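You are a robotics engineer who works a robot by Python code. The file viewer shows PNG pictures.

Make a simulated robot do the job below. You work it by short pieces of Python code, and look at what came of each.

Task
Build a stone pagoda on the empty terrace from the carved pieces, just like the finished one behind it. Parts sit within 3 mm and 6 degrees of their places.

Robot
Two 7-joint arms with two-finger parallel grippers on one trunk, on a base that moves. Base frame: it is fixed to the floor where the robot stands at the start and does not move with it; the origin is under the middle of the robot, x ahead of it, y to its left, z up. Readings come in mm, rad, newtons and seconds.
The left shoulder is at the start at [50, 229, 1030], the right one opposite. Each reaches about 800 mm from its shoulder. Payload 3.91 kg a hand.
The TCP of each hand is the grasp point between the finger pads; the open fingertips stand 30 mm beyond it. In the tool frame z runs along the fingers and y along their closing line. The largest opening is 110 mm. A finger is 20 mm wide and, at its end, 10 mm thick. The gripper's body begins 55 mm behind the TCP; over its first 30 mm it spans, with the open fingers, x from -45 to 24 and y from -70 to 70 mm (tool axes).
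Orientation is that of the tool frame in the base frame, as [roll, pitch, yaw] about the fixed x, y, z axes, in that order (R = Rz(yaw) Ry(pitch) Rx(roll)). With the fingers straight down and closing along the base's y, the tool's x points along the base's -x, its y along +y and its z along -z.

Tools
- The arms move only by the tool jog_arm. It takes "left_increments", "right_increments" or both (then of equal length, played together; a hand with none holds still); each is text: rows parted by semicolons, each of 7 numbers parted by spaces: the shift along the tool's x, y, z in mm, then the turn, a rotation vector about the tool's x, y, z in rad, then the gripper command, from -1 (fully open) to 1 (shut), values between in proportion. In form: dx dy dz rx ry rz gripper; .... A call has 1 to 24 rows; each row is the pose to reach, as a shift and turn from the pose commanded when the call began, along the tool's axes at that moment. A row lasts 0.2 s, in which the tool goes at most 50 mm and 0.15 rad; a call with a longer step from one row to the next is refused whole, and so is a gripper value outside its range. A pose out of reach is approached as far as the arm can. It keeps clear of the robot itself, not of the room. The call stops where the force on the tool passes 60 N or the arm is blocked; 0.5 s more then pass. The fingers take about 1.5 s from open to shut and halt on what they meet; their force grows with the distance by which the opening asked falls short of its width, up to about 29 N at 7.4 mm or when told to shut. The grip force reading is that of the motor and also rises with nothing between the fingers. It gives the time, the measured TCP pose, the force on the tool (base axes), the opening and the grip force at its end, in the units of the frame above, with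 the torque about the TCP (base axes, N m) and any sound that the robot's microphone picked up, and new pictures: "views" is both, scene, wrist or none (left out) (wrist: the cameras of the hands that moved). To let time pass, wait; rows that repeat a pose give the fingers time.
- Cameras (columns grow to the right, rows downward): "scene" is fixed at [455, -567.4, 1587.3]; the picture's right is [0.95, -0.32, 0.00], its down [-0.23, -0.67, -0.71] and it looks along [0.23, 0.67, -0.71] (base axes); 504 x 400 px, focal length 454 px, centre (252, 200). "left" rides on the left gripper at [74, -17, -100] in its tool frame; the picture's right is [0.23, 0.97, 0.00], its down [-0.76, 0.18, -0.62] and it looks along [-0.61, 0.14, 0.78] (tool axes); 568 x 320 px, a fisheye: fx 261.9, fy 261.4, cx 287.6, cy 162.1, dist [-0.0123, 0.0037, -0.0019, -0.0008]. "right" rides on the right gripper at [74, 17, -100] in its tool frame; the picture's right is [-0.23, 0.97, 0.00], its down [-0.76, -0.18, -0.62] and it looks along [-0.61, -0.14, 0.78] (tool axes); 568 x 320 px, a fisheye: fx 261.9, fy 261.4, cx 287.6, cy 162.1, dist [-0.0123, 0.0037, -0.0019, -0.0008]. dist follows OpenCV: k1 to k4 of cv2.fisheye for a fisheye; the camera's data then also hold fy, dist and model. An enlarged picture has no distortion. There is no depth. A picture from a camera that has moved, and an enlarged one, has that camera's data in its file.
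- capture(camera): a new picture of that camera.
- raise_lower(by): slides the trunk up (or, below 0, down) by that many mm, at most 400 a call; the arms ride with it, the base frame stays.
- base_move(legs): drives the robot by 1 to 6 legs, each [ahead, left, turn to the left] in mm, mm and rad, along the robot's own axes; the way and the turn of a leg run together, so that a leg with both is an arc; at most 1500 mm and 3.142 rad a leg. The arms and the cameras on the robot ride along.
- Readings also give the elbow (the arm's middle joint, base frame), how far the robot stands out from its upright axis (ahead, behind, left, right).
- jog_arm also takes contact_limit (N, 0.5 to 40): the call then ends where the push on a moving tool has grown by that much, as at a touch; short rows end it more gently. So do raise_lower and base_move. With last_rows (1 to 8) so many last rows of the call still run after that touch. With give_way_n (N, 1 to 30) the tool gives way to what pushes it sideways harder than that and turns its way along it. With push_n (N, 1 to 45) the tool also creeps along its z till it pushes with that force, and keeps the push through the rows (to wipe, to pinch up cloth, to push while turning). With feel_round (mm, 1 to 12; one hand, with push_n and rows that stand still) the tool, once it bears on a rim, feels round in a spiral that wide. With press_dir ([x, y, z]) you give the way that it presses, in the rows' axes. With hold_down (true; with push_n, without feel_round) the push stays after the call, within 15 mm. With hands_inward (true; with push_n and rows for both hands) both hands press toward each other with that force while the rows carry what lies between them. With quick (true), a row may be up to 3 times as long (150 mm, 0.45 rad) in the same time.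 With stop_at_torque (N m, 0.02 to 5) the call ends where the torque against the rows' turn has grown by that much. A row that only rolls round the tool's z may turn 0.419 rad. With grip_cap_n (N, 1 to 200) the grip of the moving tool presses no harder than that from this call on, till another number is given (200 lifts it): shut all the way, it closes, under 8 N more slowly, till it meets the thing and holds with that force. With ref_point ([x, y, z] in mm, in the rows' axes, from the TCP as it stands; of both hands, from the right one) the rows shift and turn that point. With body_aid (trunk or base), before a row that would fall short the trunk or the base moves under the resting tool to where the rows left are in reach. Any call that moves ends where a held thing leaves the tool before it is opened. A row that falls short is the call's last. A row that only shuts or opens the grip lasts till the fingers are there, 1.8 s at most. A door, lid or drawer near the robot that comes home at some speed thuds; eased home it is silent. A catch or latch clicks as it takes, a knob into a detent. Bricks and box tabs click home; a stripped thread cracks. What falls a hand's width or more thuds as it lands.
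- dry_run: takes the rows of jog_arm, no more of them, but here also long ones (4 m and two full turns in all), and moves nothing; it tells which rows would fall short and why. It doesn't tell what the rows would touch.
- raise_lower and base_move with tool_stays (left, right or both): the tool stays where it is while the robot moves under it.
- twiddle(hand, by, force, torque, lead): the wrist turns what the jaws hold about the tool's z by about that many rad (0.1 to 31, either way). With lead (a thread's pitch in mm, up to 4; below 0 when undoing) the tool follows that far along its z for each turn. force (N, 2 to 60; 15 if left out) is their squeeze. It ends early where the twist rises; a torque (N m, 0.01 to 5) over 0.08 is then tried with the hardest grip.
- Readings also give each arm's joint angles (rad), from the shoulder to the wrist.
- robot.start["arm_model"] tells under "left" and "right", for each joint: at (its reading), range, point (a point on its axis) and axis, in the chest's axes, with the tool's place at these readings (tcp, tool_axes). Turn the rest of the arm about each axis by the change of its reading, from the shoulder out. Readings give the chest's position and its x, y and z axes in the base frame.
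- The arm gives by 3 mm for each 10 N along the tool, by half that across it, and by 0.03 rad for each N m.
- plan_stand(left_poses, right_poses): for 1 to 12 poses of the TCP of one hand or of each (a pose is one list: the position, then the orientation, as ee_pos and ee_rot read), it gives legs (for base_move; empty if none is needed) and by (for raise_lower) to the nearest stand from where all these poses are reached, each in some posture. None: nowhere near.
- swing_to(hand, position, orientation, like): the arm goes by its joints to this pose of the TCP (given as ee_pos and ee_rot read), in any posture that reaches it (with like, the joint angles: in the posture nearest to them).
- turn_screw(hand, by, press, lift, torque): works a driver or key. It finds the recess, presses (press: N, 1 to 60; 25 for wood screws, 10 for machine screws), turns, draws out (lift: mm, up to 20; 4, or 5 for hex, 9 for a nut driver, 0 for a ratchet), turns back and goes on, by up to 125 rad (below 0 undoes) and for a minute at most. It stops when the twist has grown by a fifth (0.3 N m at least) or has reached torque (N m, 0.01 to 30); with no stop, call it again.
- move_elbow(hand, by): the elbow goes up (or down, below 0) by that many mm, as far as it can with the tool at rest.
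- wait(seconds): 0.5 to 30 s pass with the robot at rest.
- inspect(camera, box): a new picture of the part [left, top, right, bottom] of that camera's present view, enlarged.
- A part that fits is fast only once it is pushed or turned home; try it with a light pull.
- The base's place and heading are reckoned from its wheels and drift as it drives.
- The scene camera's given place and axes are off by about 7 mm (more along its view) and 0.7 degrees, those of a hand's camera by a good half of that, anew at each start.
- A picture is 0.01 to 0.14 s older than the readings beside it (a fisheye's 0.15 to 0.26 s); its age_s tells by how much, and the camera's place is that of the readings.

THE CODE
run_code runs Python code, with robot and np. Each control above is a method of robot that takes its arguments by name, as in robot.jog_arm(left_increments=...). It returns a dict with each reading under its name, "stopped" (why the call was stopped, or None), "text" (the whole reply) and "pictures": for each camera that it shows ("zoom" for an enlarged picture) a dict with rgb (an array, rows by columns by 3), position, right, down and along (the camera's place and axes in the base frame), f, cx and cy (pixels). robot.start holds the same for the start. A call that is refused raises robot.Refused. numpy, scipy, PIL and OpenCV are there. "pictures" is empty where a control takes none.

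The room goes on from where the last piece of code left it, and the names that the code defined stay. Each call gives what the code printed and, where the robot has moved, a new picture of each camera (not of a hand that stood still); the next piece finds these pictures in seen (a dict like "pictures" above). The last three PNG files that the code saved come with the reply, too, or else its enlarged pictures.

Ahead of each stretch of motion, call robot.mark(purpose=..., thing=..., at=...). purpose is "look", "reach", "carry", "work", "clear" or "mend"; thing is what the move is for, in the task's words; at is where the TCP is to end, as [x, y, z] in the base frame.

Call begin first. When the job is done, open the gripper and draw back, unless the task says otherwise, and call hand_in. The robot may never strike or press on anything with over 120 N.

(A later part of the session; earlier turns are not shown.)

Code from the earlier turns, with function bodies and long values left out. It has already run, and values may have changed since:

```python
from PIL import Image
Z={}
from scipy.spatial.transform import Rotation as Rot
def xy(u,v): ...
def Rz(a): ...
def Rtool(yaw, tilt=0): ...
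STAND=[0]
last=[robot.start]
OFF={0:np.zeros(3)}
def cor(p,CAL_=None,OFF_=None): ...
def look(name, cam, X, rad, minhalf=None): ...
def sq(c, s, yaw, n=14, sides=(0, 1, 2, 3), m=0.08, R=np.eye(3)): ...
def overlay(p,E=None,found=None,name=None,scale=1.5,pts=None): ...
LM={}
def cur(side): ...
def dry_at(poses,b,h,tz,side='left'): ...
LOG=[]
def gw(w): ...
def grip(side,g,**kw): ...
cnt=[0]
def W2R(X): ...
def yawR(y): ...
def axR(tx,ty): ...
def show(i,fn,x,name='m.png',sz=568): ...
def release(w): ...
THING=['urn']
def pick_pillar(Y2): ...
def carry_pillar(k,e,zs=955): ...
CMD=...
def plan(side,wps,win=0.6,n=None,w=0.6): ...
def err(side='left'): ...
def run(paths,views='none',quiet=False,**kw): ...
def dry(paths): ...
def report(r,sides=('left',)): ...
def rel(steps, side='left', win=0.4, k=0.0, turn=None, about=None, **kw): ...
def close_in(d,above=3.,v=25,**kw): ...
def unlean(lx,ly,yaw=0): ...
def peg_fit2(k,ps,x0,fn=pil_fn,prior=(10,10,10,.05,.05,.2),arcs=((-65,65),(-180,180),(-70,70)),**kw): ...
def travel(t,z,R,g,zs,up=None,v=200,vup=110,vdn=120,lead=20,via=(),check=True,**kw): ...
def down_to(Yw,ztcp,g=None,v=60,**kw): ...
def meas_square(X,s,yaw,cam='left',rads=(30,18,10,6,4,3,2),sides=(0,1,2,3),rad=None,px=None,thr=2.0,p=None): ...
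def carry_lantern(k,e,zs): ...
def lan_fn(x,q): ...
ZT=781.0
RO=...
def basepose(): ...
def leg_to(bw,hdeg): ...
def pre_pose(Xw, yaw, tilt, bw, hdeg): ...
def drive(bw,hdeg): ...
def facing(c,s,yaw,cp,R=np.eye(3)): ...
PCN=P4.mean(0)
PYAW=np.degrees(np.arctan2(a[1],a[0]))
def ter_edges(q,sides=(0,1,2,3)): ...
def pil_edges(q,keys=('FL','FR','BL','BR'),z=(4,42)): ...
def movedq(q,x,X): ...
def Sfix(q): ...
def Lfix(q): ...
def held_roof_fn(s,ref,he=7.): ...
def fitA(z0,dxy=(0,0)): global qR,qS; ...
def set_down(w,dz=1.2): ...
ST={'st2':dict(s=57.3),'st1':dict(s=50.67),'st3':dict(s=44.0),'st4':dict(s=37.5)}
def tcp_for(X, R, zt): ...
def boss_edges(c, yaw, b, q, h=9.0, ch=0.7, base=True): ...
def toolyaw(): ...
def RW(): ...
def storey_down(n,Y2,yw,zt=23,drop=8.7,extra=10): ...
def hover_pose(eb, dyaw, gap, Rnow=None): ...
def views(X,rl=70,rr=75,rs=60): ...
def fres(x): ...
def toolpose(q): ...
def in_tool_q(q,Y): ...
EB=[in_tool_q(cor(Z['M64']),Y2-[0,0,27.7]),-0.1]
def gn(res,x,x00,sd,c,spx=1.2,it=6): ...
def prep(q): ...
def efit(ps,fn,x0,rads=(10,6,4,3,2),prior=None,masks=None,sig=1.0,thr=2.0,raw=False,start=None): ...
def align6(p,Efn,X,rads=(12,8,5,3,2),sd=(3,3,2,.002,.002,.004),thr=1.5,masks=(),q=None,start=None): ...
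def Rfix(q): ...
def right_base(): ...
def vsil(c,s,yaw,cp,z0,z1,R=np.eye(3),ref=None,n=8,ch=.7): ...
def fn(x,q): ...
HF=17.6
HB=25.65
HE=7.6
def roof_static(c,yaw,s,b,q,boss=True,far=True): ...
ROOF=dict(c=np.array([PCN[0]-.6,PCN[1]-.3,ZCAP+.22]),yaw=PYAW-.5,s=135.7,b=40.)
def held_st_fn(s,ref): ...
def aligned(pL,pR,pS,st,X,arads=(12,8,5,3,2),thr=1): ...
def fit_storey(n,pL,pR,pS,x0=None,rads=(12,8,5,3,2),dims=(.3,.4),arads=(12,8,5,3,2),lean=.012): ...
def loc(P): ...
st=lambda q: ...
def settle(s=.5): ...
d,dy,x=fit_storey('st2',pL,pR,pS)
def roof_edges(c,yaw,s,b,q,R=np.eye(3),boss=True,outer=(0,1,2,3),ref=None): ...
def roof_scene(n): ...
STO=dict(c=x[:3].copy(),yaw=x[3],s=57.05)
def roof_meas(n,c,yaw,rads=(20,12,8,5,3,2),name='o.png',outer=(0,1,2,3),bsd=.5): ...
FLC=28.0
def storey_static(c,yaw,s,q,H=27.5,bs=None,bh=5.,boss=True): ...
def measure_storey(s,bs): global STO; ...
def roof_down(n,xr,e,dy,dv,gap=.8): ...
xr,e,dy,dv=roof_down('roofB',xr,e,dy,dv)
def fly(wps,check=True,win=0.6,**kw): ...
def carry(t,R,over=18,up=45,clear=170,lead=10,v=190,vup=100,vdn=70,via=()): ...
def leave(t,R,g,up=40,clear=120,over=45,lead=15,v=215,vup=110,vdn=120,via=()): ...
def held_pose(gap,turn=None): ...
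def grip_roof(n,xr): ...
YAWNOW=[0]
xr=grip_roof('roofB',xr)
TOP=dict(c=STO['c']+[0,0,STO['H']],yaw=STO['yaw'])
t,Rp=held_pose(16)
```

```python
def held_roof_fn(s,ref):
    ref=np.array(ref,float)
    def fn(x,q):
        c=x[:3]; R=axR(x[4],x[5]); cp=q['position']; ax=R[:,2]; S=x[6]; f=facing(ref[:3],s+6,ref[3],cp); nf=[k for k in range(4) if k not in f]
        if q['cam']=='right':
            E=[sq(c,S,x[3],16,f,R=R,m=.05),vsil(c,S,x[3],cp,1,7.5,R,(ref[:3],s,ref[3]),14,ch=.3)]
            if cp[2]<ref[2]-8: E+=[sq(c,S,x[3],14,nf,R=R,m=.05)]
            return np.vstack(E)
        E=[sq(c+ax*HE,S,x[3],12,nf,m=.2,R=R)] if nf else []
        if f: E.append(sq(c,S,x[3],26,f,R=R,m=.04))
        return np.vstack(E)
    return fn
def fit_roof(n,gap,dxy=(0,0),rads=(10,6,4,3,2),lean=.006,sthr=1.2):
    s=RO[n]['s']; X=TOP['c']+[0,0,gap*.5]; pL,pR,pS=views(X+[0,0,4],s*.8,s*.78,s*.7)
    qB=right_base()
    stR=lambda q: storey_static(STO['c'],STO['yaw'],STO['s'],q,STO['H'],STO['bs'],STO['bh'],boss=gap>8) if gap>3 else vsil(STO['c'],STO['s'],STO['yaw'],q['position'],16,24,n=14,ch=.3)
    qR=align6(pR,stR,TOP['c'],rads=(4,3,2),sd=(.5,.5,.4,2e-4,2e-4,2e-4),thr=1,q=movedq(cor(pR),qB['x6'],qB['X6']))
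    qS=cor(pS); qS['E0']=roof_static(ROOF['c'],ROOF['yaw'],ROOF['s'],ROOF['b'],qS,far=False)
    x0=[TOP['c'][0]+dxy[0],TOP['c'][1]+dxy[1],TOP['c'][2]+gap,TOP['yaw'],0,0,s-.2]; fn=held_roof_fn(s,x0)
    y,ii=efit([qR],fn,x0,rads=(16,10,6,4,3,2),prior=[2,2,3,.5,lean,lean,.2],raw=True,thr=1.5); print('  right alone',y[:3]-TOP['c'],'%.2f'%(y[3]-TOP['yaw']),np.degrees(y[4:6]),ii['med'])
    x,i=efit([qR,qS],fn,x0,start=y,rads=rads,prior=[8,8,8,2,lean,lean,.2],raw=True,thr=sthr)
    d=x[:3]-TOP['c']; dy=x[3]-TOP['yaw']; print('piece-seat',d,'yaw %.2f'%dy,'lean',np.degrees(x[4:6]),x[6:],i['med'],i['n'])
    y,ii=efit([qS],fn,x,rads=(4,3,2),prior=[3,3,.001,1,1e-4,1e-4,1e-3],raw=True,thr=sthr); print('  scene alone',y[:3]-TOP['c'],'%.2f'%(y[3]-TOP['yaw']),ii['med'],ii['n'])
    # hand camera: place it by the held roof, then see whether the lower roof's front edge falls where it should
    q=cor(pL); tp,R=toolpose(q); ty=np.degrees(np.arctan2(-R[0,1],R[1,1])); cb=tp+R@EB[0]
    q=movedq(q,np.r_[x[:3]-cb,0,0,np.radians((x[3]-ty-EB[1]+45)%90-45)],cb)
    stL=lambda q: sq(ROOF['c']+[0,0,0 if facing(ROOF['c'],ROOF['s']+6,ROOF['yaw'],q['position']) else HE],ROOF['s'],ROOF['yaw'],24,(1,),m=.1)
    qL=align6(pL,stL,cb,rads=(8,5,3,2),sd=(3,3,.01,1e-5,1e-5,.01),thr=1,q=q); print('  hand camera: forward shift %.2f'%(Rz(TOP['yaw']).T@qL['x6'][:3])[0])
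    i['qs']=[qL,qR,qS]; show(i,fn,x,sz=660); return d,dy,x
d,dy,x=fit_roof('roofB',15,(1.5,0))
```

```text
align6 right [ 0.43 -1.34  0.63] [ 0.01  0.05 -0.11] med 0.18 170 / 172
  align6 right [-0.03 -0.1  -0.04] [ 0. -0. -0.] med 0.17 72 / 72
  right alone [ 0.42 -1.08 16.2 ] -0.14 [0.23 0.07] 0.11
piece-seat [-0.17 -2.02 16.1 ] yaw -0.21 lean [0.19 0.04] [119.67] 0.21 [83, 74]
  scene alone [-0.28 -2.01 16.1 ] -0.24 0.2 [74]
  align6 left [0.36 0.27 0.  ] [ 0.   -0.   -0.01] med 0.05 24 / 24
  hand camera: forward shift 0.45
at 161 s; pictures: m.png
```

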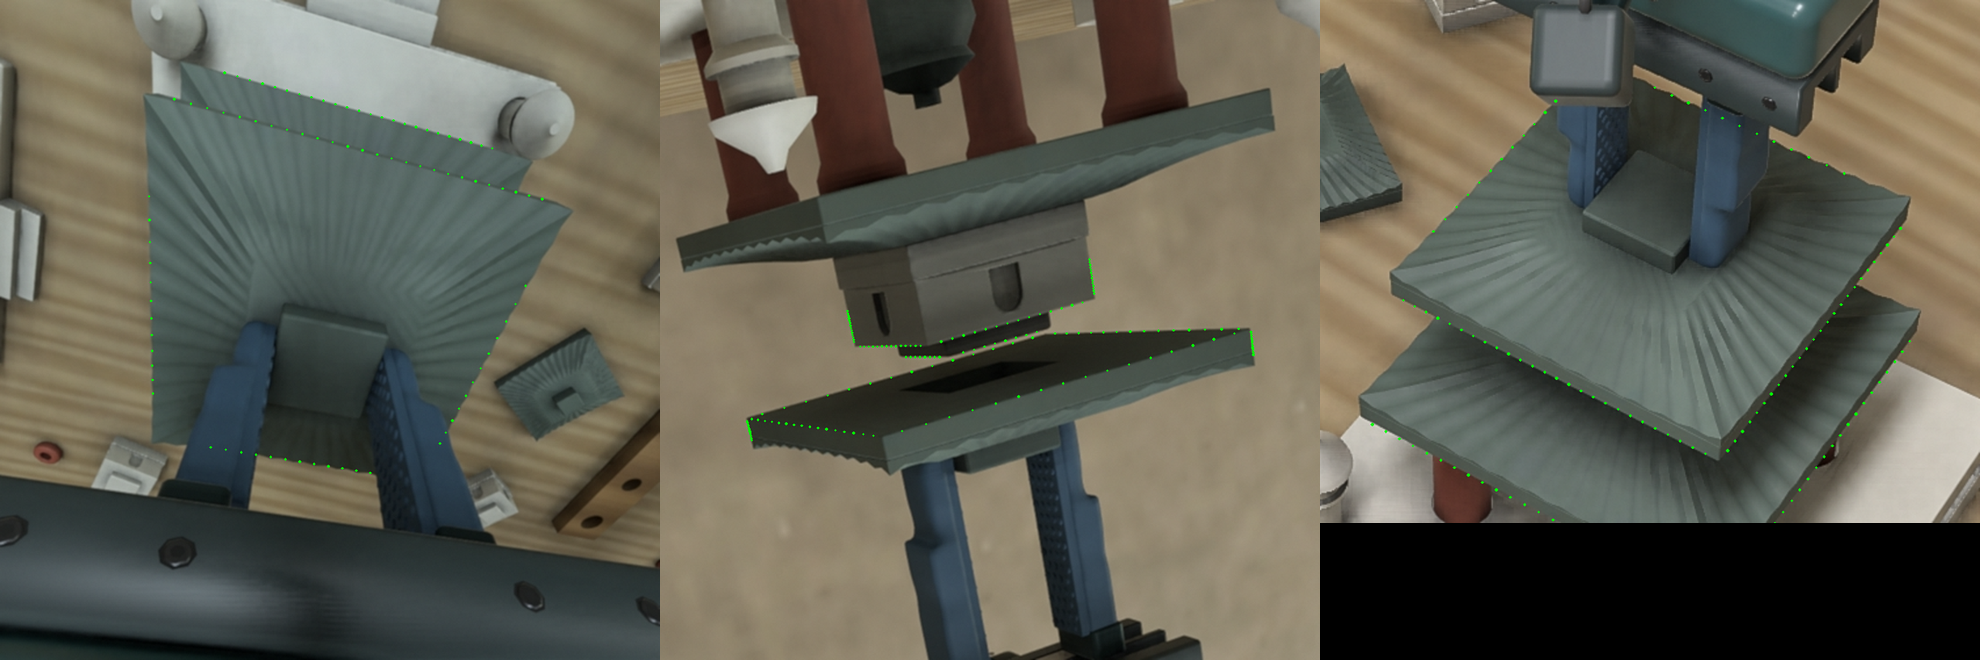

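```python
def seat(d,h,lim=6,bias=(0,0),over=1.5,v=9,turn=None,about=None):
    dx,dy_=-d[0]+bias[0],-d[1]+bias[1]
    r=rel([([dx,dy_,-max(1.,(d[2]-h)*.6)],None,v*1.5),([dx,dy_,-(d[2]-h-1)],None,v*1.3),([dx,dy_,-(d[2]+over)],None,v)],contact_limit=lim,turn=turn,about=about); settle(); return r
r=seat([-0.1,-1.85,16.1],6,lim=7,bias=(.15,.3))
d,dy,x=fit_roof('roofB',0.3)
```

```text
left t 163.6 pos [704.2  -1.8 947.9] yaw 37.22 z [0.001, 0.0003, -1.0] F [-0.5, 0.4, -1.3] T [-0.01, -0.05, 0.02] w 33.7 gf 29.4
   q [1.81, 0.929, -1.859, 2.107, 1.646, -1.417, 2.066] elbow [637.1, 286.5, 1182.6] chest [278.1, -96.0, 1141.5]
   err [ 0.93 -2.02  1.51  0.28 -1.04 -6.79] F [-0.5, 0.4, -1.3]
   moved [ -1.3   0.4 -15.6] asked [  0.26   2.15 -17.6 ]
  align6 right [ 0.28 -1.61  0.68] [ 0.01  0.05 -0.12] med 0.18 170 / 172
  align6 right [ 0.15  0.02 -0.  ] [ 0. -0.  0.] med 0.07 28 / 28
  right alone [-0.06 -0.02  0.39] -0.14 [0.11 0.1 ] 0.09
piece-seat [-0.39 -0.43  0.38] yaw -0.25 lean [0.07 0.07] [119.67] 0.19 [78, 72]
  scene alone [-0.51 -0.41  0.38] -0.23 0.11 [72]
  align6 left [0.51 0.4  0.  ] [ 0.   -0.    0.04] med 0.04 24 / 24
  hand camera: forward shift 0.65
at 164 s; pictures: scene, left, m.png
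```

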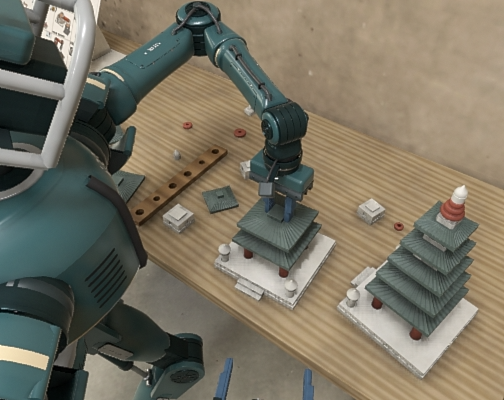

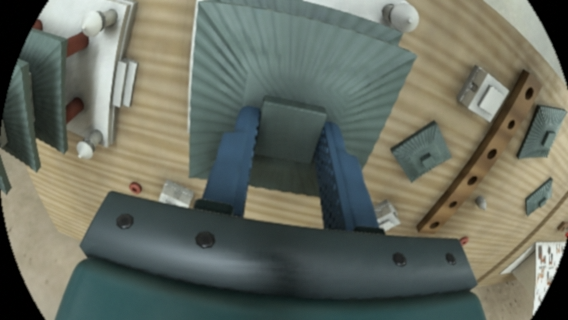

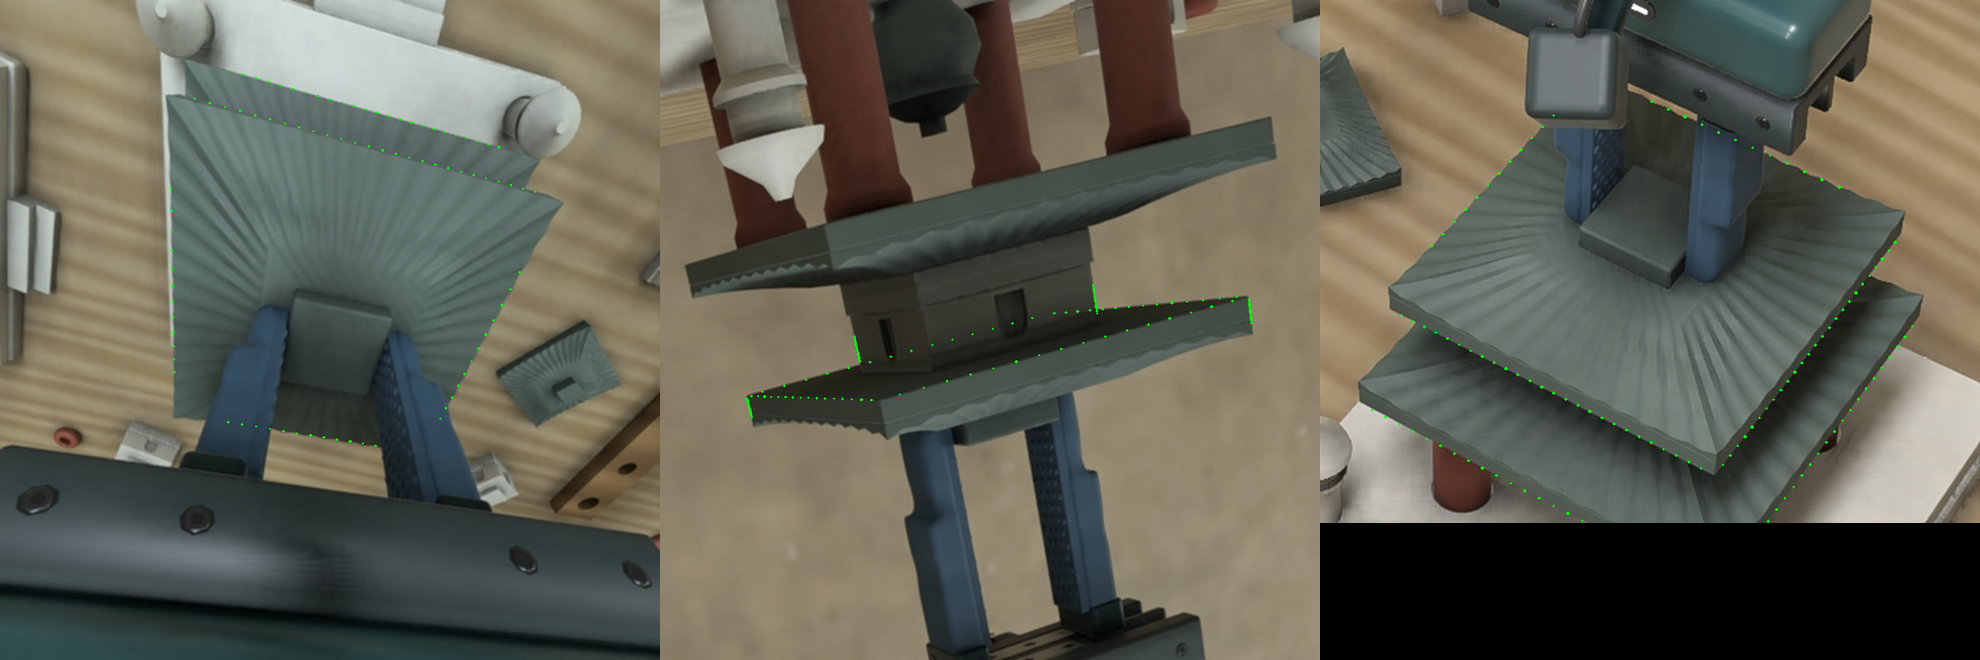

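```python
ROOF=dict(c=x[:3]+[.15,.15,-.1],yaw=x[3],s=119.7,b=33.5)
B3=xy(125,-300); T=lambda z:np.array([700,1,z]); A=lambda n,z:np.array([*LM[n][:2],z])
via=lambda z:np.array([*xy(575,-150),z])
seq=[(T(990),Rtool(37)),(A('st1',865),Rtool(32)),(A('st1',820),Rtool(32)),(A('st1',870),Rtool(32)),(T(985),Rtool(37)),(T(1010),Rtool(37)),(via(950),Rtool(45)),(A('roofE',868),Rtool(53)),(A('roofE',826),Rtool(53)),(A('roofE',870),Rtool(53)),(via(960),Rtool(45)),(T(1025),Rtool(37)),(T(995),Rtool(37))]
print(dry_at(seq,B3,0,1139)[:250])
R3=Rtool(17,25); g3=tcp_for([*LM['st3'][:2],800],R3,22)
seq=[(T(1035),Rtool(37)),(g3+[-40,0,150],R3),(g3,R3),(g3+[0,0,60],R3),(T(1035),Rtool(37,25)),(T(1005),Rtool(37,25)),(T(1050),Rtool(37,25)),(via(1000),Rtool(30)),(A('roofC',868),Rtool(6)),(A('roofC',826),Rtool(6)),(via(1000),Rtool(25)),(T(1075),Rtool(37))]
print(dry_at(seq,B3,0,1139)[:250])
seq=[(T(1080),Rtool(37)),(A('st4',865),Rtool(1)),(A('st4',820),Rtool(1)),(T(1085),Rtool(37)),(A('roofD',868),Rtool(1)),(A('roofD',826),Rtool(1)),(T(1120),Rtool(37))]
print(dry_at(seq,B3,0,1139)[:250])
```

```text
every row is in reach
every row is in reach
every row is in reach
at 164 s; pictures: scene
```

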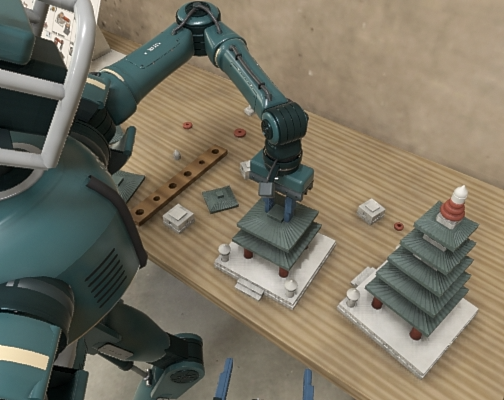

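```python
r=set_down(48,dz=.3)
THING[0]='second storey'
pp,Rp=pre_pose([*LM['st1'][:2],868],32.3,0,B3,0); print(pp)
robot.mark(purpose='reach',thing=THING[0],at=[521,169,821])
p0=CMD['left'][0]; dd=(pp-p0)*[1,1,0]; dd/=np.linalg.norm(dd)
P=plan('left',[(p0+[0,0,22],None,None,100),(p0+dd*135+[0,0,15],Rp,gw(74),190),(pp+[0,0,30]-dd*10,None,None,190),(pp,None,None,110)]); s_=dry({'left':P})[0]; print(len(P),s_); assert 'every' in s_
r=run({'left':P})
def drive(bw,hdeg):
    eL=err('left')[1]; eR=err('right')[1]; leg=leg_to(bw,hdeg); print('leg',leg)
    r=robot.base_move(legs=[leg]); last[0]=r; LOG.append(r); print(r['stopped']); r=settle()
    for s,e in(('left',eL),('right',eR)): CMD[s]=(cur(s)[0],Rot.from_rotvec(-e*[.5,.5,1]).as_matrix()@cur(s)[1])
    OFF[STAND[0]+1]=OFF[STAND[0]].copy(); STAND[0]+=1; report(r,('left','right')); print(r['robot x, y, heading']); return r
r=drive(B3,0)
```

```text
left t 165.0 pos [702.8  -1.4 947.4] yaw 37.39 z [0.0005, 0.0009, -1.0] F [0.1, 0.1, 2.6] T [-0.04, -0.05, 0.01] w 47.7 gf 0.1
   q [1.808, 0.93, -1.859, 2.11, 1.644, -1.417, 2.068] elbow [635.8, 289.2, 1180.7] chest [278.1, -96.2, 1141.5]
   err [-0.47 -1.62  1.31  0.93 -0.55 -3.79] F [0.1, 0.1, 2.6]
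[607.52 168.82 868.  ]
12 every row is in reach
left t 167.8 pos [609.1 169.9 869.2] yaw 16.76 z [0.0002, -0.0006, -1.0] F [0.2, 0.7, 0.1] T [0.0, -0.03, -0.01] w 73.9 gf 0.0
   q [1.705, 1.695, -2.047, 2.457, 1.292, -1.368, 1.349] elbow [449.3, 415.7, 1124.2] chest [279.0, -96.5, 1136.5]
   err [ 1.58  1.08  1.2  -0.57 -0.17 -6.15] F [0.2, 0.7, 0.1]
leg [7.07034437674687, -77.95891348094092, 0.26088204988616726]
None
left t 169.8 pos [525.7 166.3 869. ] yaw 31.78 z [-0.0005, -0.001, -1.0] F [-0.1, -0.3, 0.5] T [0.04, 0.01, -0.01] w 73.9 gf 0.1
   q [1.705, 1.695, -2.047, 2.457, 1.292, -1.368, 1.351] elbow [308.5, 361.4, 1122.3] chest [275.1, -175.4, 1135.9]
right t 169.8 pos [ 606.6 -305.5  909.9] yaw 77.96 z [0.2006, 0.9451, -0.2578] F [0.1, -0.3, -0.3] T [0.0, -0.02, 0.03] w 109.9 gf 0.1
   q [1.613, 1.258, -2.328, 2.206, -2.798, -0.396, -2.491] elbow [437.8, -695.7, 1127.7] chest [275.1, -175.4, 1135.9]
[278.0, -174.4, 0.002]
at 170 s; pictures: scene, right, left
```

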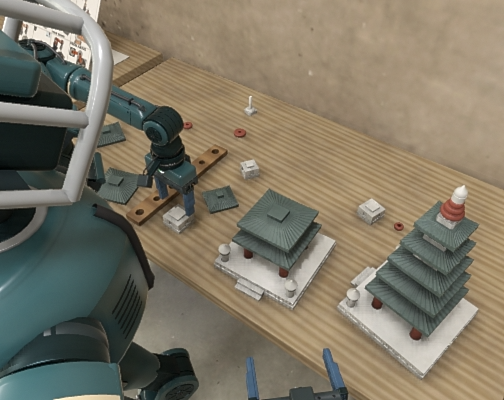

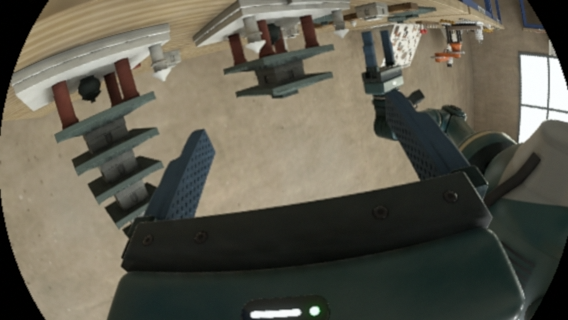

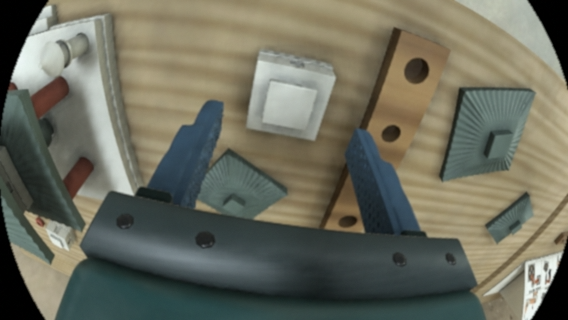

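```python
import inspect as _i
Y,Y2,yw,im=meas_square(LM['st1'],50.55,32.3); im.save('o.png')
qB=right_base()
a=Image.fromarray(robot.capture(camera='scene')['pictures']['scene']['rgb']).resize((1008,800),Image.LANCZOS); a.save('s.png')
overlay(qB,qB['E0'],name='r.png')
```

```text
square at [521.83 168.61 808.73] d [ 1.03 -0.14] size 50.92 yaw 32.18 by size [521.45 168.22 809.87] 0.12 [64]
  align6 right [-0.48 -0.05 -0.11] [0.01 0.03 0.07] med 0.22 159 / 172
at 170 s; pictures: o.png, s.png, r.png
```

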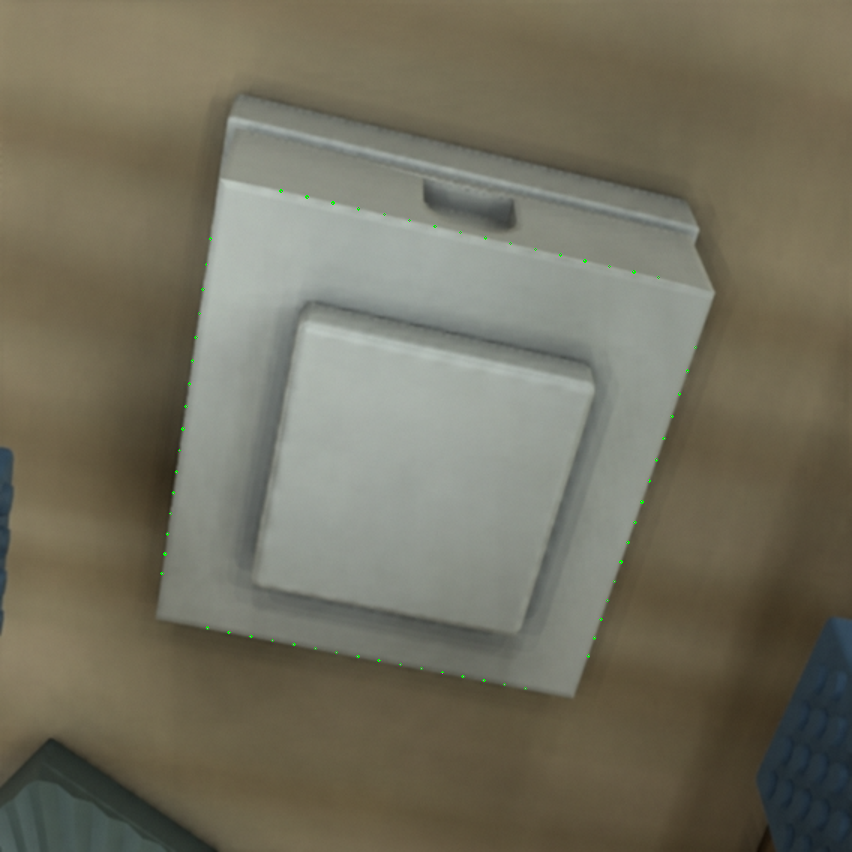

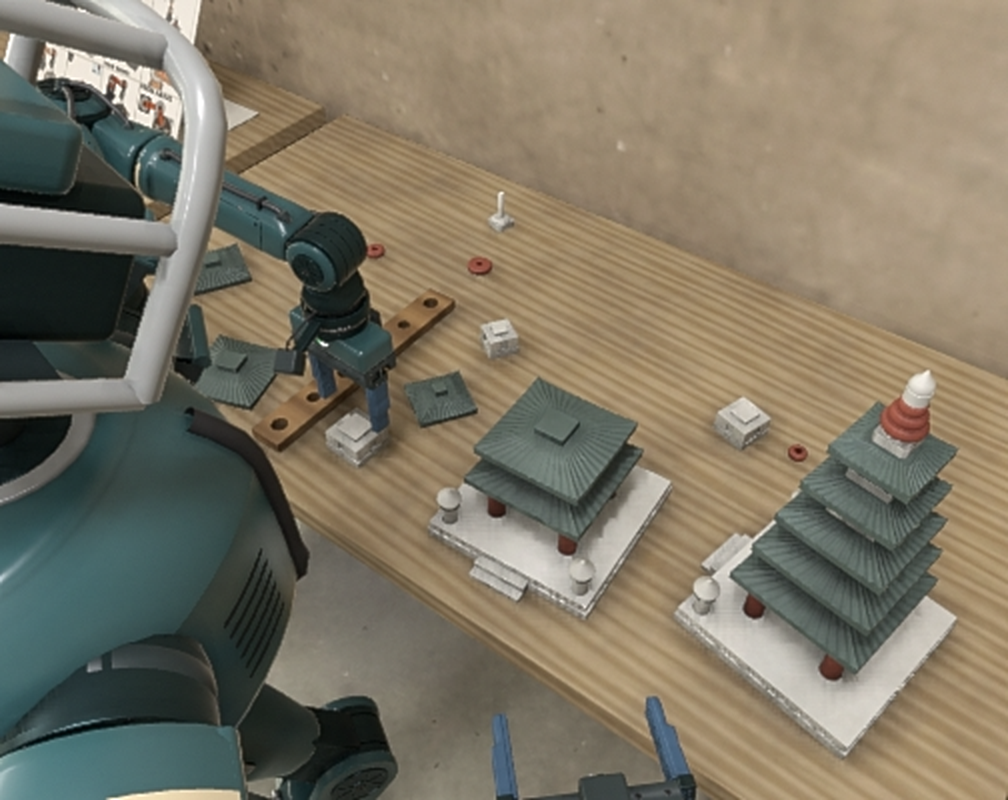

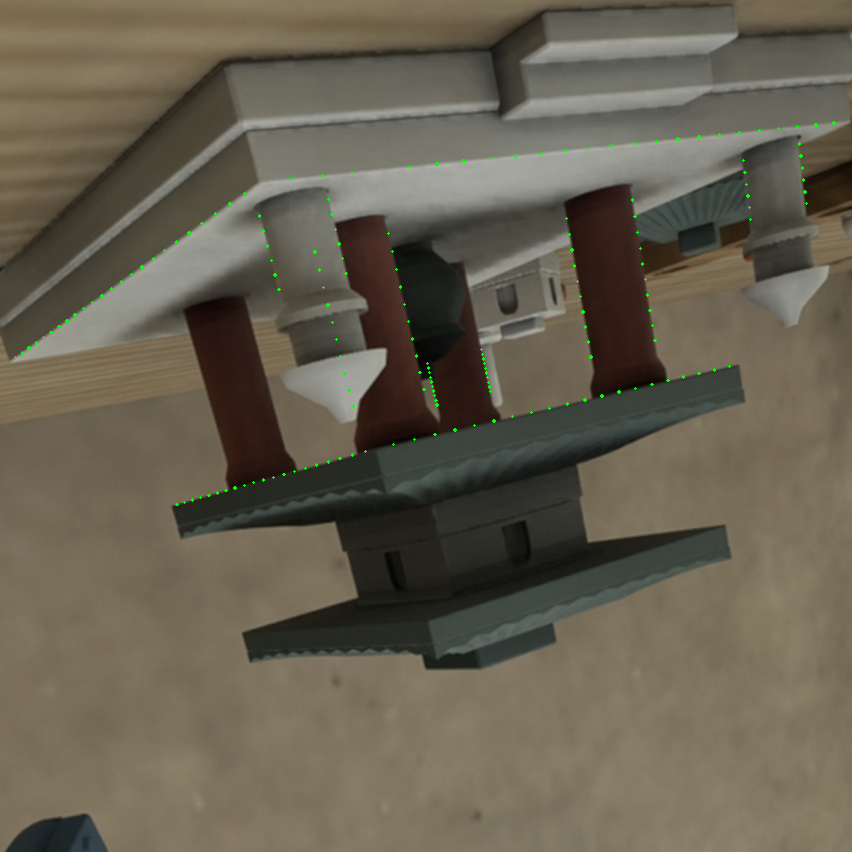

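```python
OFF[3][:2]+=[-.55,.2]
def st_meas(n,X,yaw,rads=(20,12,6,4,3,2),drop=8.7):
    Y,Y2,yw,im=meas_square(np.array(X),ST[n]['s'],yaw,rads=rads); im.save('o.png'); q=cor(Z['M%d'%cnt[0]]); tp,R=toolpose(q)
    ty=np.degrees(np.arctan2(-R[0,1],R[1,1])); e=in_tool_q(q,Y2-[0,0,drop]); dy=(yw-ty+45)%90-45
    print('grip point in tool',e,'yaw-tool %.2f'%dy); return Y2,yw,e,dy,q
def st_down(n,Y2,yw,e,dy,q,zt=22.5,extra=14):
    tp,R=toolpose(q); d=R@(e-[0,0,zt]); ax=R[:,2]; along=d@ax; lat=d-ax*along
    r=rel([(lat+ax*along*.45,gw(ST[n]['s']+2+extra),55),(d,None,50)],quiet=True,turn=np.radians([0,0,dy]) if abs(dy)>.6 else None,about=Y2 if abs(dy)>.6 else None); settle()
    return st_meas(n,Y2,yw)
m=st_meas('st1',LM['st1'],32.2)
robot.mark(purpose='reach',thing='second storey',at=[523.5,165.5,823])
m=st_down('st1',*m)
```

```text
square at [521.28 168.86 808.73] d [0.48 0.1 ] size 50.96 yaw 32.15 by size [520.85 168.42 810.  ] 0.11 [64]
grip point in tool [ 1.06  0.38 68.69] yaw-tool 0.19
   err [ 0.35  0.56 -0.41 -1.34  1.61 -6.15] F [-0.5, -0.3, 0.1]
   moved [ -0.7   0.2 -46.6] asked [ -1.05  -0.36 -46.19]
square at [521.03 168.86 810.  ] d [0.17 0.44] size 50.78 yaw 32.16 by size [520.78 168.61 810.51] 0.24 [60]
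grip point in tool [-0.11  0.04 22.77] yaw-tool 0.13
at 172 s; pictures: scene, left, o.png
```

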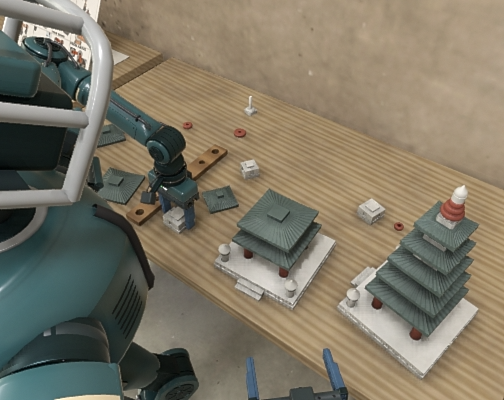

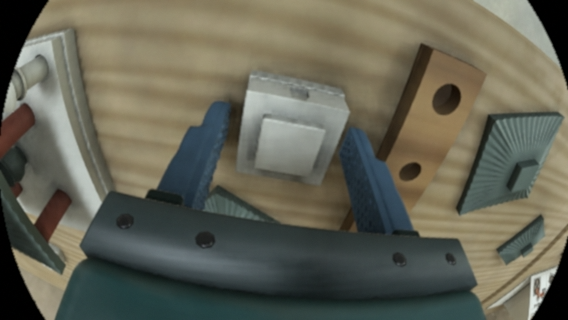

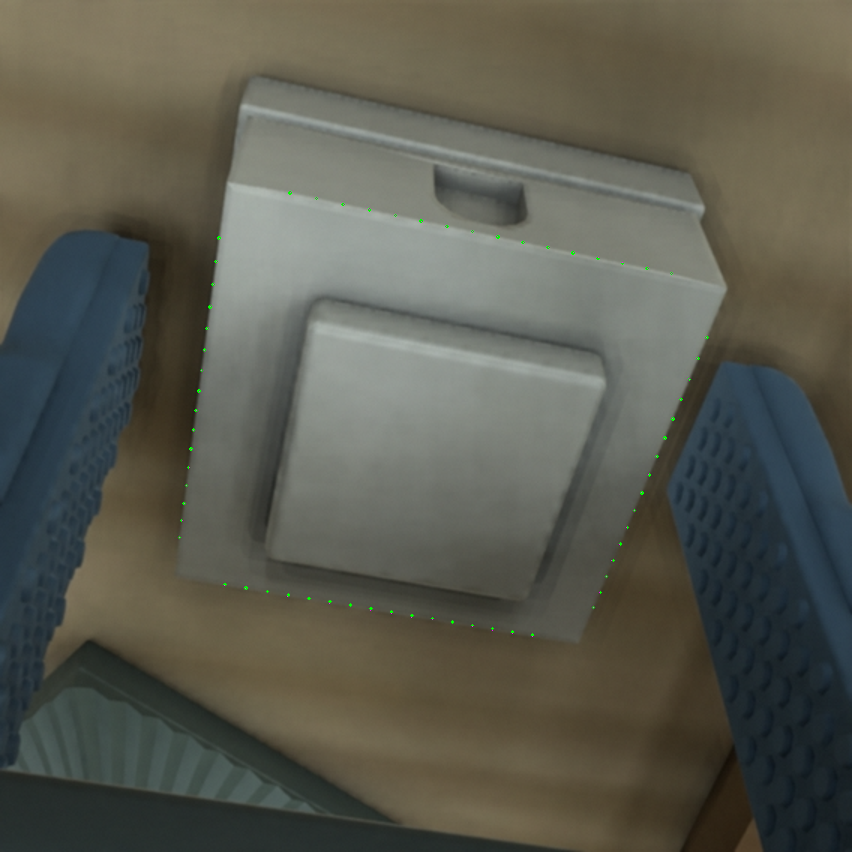

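```python
def grip_storey(n,Y2,yw):
    r=grip('left',1.); settle(); assert abs(r['left_gripper_width']-ST[n]['s'])<3.6
    Y2,yw,e,dy,q=st_meas(n,Y2,yw,rads=(12,6,4,3,2))
    EB[:]=[in_tool_q(q,Y2-[0,0,27.4]),dy]; YAWNOW[0]=yw; print('EB',EB); return Y2,yw
Y2,yw=grip_storey('st1',m[0],m[1])
TOP=dict(c=ROOF['c']+[0,0,HF],yaw=ROOF['yaw']); print(TOP,ROOF)
t,R=held_pose(19); print(t,CMD['left'][0])
```

```text
left t 173.3 pos [524.9 166.5 822.3] yaw 31.78 z [-0.0022, -0.0021, -1.0] F [0.0, -0.5, 0.5] T [0.02, 0.0, -0.01] w 50.2 gf 28.7
   q [1.595, 1.623, -2.138, 2.395, 1.157, -1.213, 1.401] elbow [326.7, 362.9, 1125.9] chest [275.2, -175.5, 1135.9]
square at [520.88 168.48 810.51] d [ 0.1  -0.14] size 50.67 yaw 32.13 by size [520.75 168.34 810.78] 0.35 [61]
grip point in tool [ 0.01 -0.07 22.5 ] yaw-tool 0.10
EB [array([-0.04, -0.06, 41.2 ]), np.float64(0.10303704221138332)]
{'c': array([699.91,   0.91, 919.18]), 'yaw': np.float64(37.51118335372404)} {'c': array([699.91,   0.91, 901.58]), 'yaw': np.float64(37.51118335372404), 's': 119.7, 'b': 33.5}
[703.28  -2.36 979.38] [524.65 165.94 822.81]
at 174 s; pictures: scene, left, o.png
```

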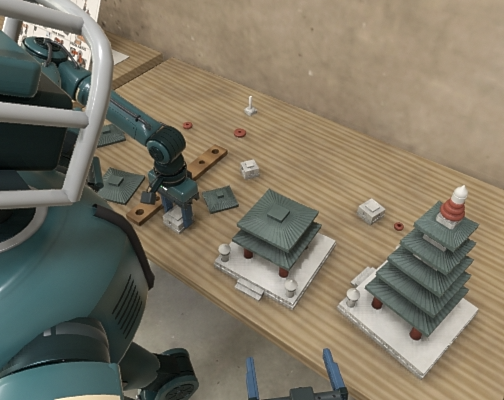

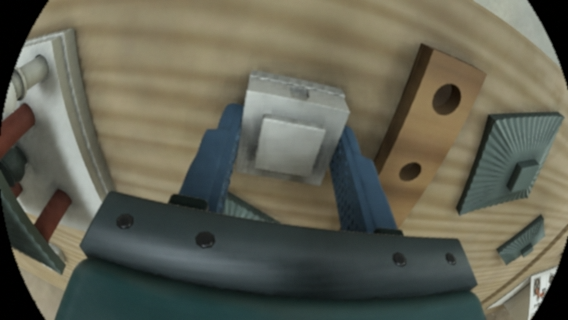

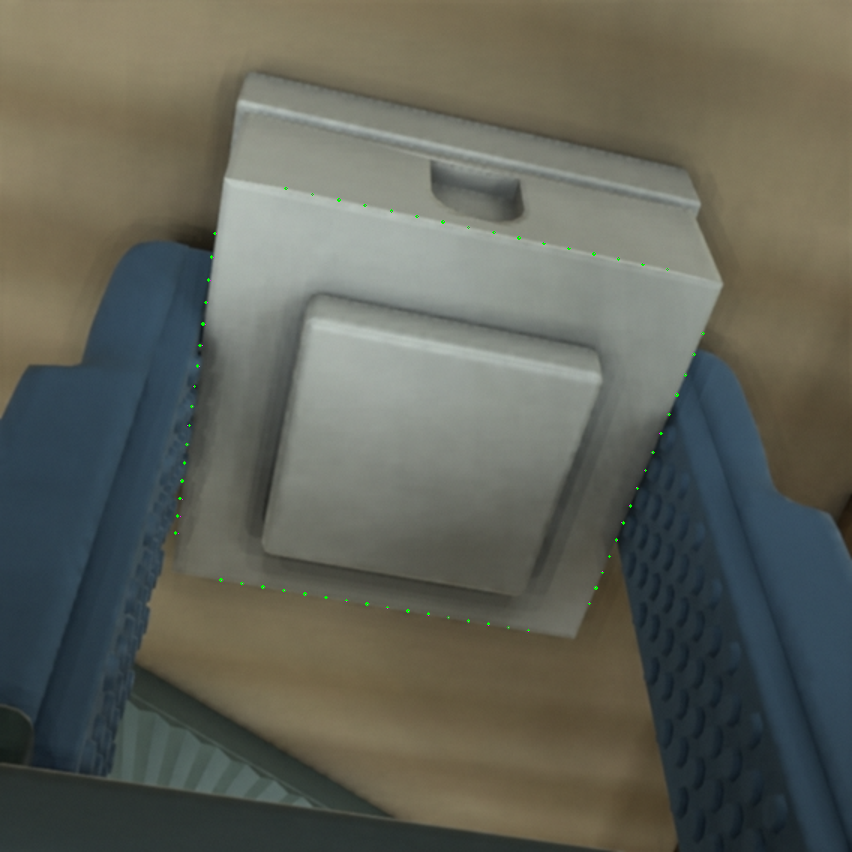

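```python
robot.mark(purpose='carry',thing='second storey',at=(t-[0,0,19]).tolist())
carry(t,R,over=14,clear=150)
pL,pR,pS=views(TOP['c']+[0,0,15],75,75,70)
d,dy,x=fit_storey('st1',pL,pR,pS)
```

```text
15 rows; every row is in reach
left t 177.1 pos [702.7  -4.4 978.7] yaw 37.05 z [-0.002, 0.0043, -1.0] F [0.3, 0.0, -2.2] T [0.0, 0.02, 0.01] w 50.2 gf 29.4
   q [1.85, 0.775, -1.798, 1.923, 1.747, -1.48, 1.765] elbow [555.0, 255.7, 1194.6] chest [277.1, -176.8, 1134.6]
   err [-0.58 -2.04 -0.68  5.06  1.44 -8.03] F [0.3, 0.0, -2.2]
  align6 right [ 0.04 -0.48 -0.08] [0.01 0.04 0.07] med 0.23 158 / 172
  align6 right [ 0.29 -0.07 -0.27] [ 0. -0. -0.] med 0.22 80 / 104
  align6 left [-0.74  2.73 -0.49] [0.   0.   0.09] med 0.25 49 / 52
by hand camera alone [-2.07 -0.75 18.25] -0.00
piece-seat [-1.75 -0.12 17.4 ] yaw -0.10 lean [-0.1  -0.39] [52.58 27.58] 0.22 [72, 68, 41]
   left [-1.84 -0.15 17.4 ] 0.00 0.24 [72]
   right [-0.75  0.37 17.48] 0.67 0.53 [80]
   scene [-1.48  0.16 17.4 ] -0.14 0.33 [42]
at 178 s; pictures: scene, left, m.png
```

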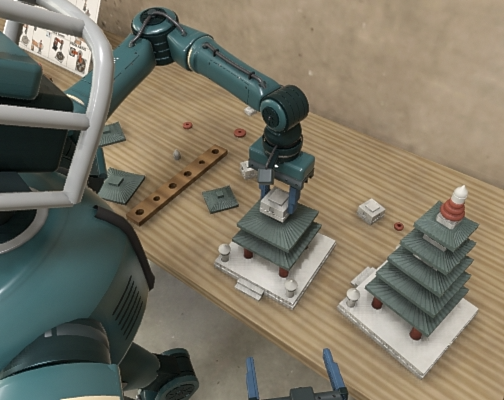

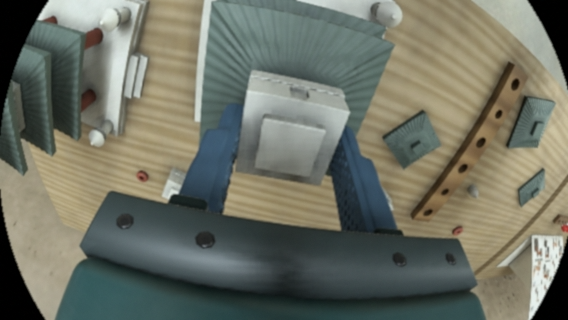

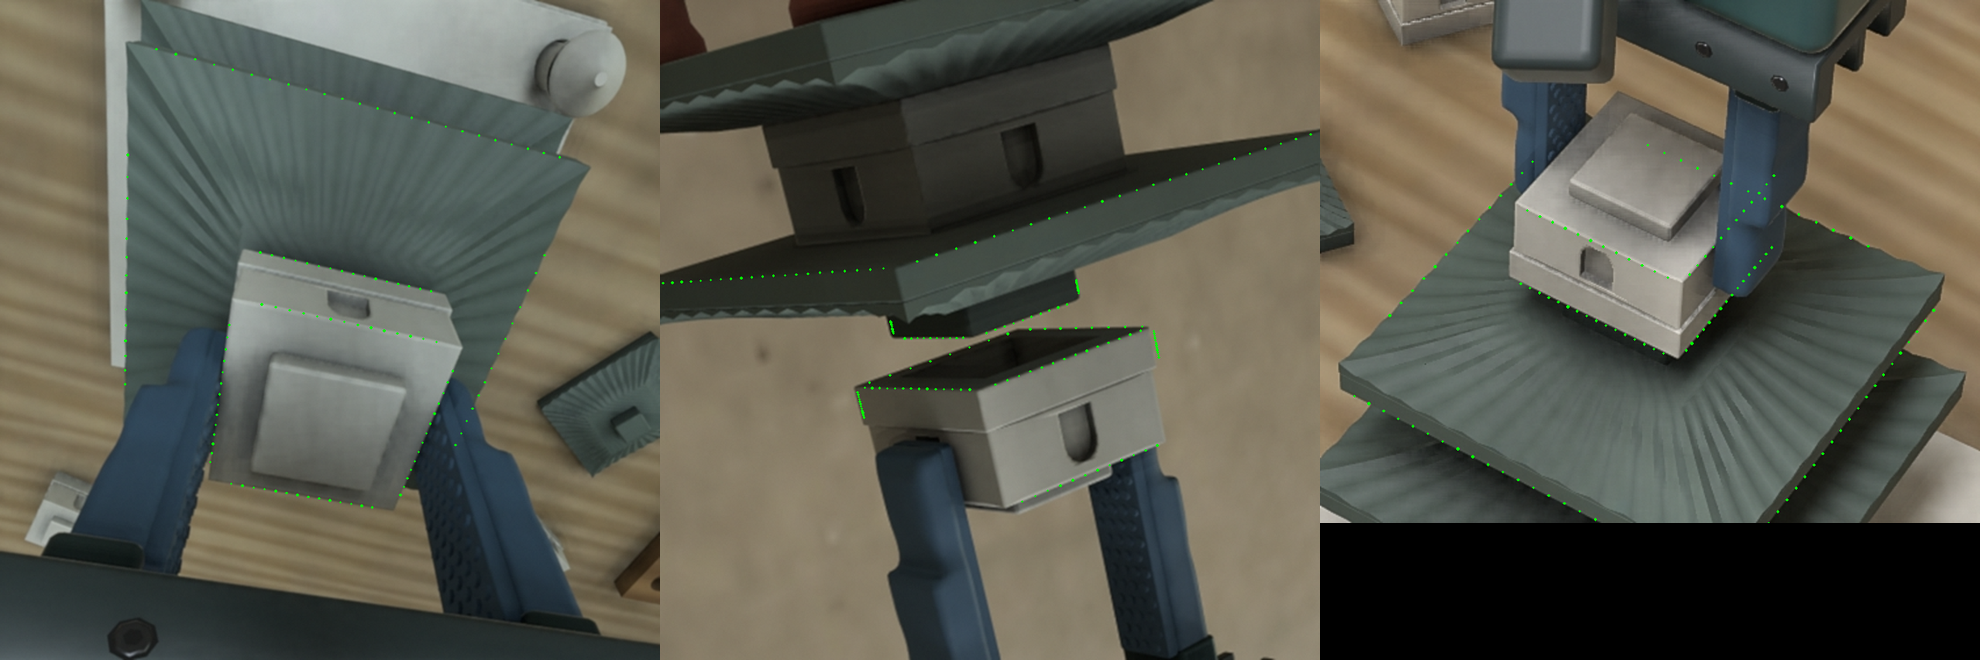

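```python
st=lambda q: roof_static(ROOF['c'],ROOF['yaw'],ROOF['s'],ROOF['b'],q)
pR2=look('Rz1','right',TOP['c']+[0,0,20],45)
qB=right_base(); qR=movedq(cor(pR2),qB['x6'],qB['X6'])
qR=align6(pR2,st,TOP['c'],rads=(6,4,3,2),sd=(.6,.6,.5,2e-4,2e-4,2e-4),thr=1,q=qR)
fn=held_st_fn(50.55,x)
y,ii=efit([qR],fn,x,rads=(12,8,6,4,3,2),prior=[2,1,2,1,.01,.01,.3,.3],raw=True,thr=1.5); print(y[:3]-TOP['c'],y[3]-TOP['yaw'],np.degrees(y[4:6]),y[6:],ii['med'],ii['n'])
overlay(qR,np.vstack([fn(y,qR),qR['E0']]),name='o.png')
```

```text
align6 right [ 0.04 -0.49 -0.08] [0.01 0.04 0.07] med 0.22 159 / 172
  align6 right [ 0.38 -0.29 -0.32] [ 0. -0.  0.] med 0.26 58 / 104
[-0.8  -0.06 17.41] -0.10200277833173743 [ 0.26 -0.1 ] [52.37 27.74] 0.13 [80]
at 178 s; pictures: o.png
```

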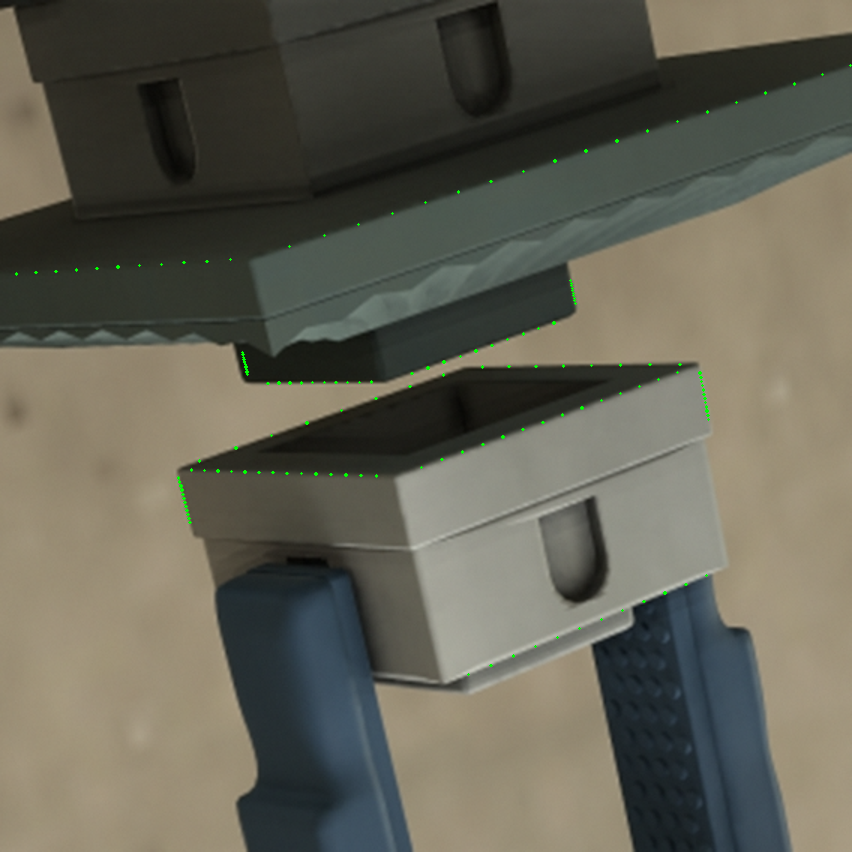

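```python
d=np.array([-1.2,-.2,17.4])
r=seat(d,8,lim=6,bias=(.2,.2))
pL,pR,pS=views(TOP['c']+[0,0,8],75,75,70)
d,dy,x=fit_storey('st1',pL,pR,pS)
```

```text
left t 180.3 pos [704.3  -2.1 961.2] yaw 37.05 z [-0.002, 0.0043, -1.0] F [-0.4, 0.7, 0.1] T [-0.05, 0.02, -0.01] w 50.2 gf 28.5
   q [1.813, 0.777, -1.813, 1.922, 1.709, -1.449, 1.763] elbow [553.8, 256.5, 1188.6] chest [277.0, -176.7, 1134.6]
   err [-0.39 -0.13  0.72  5.06  1.44 -8.03] F [-0.4, 0.7, 0.1]
   moved [  1.8   1.9 -17.4] asked [  1.4    0.39 -18.9 ]
  align6 right [ 0.   -0.49 -0.17] [0.02 0.04 0.07] med 0.23 160 / 172
  align6 right [ 0.13 -0.01 -0.28] [-0. -0.  0.] med 0.17 46 / 104
  align6 left [-0.71  0.5   0.36] [-0.    0.    0.13] med 0.19 50 / 52
by hand camera alone [-0.68 -0.25  0.14] -0.01
piece-seat [0.28 0.4  0.4 ] yaw -0.38 lean [-1.16 -0.88] [52.44 27.13] 0.6 [72, 70, 41]
   left [-0.09  0.35  0.4 ] -0.15 0.48 [72]
   right [0.82 1.14 0.55] 0.25 0.17 [71]
   scene [0.41 0.81 0.4 ] -0.16 0.3 [41]
at 181 s; pictures: scene, left, m.png
```

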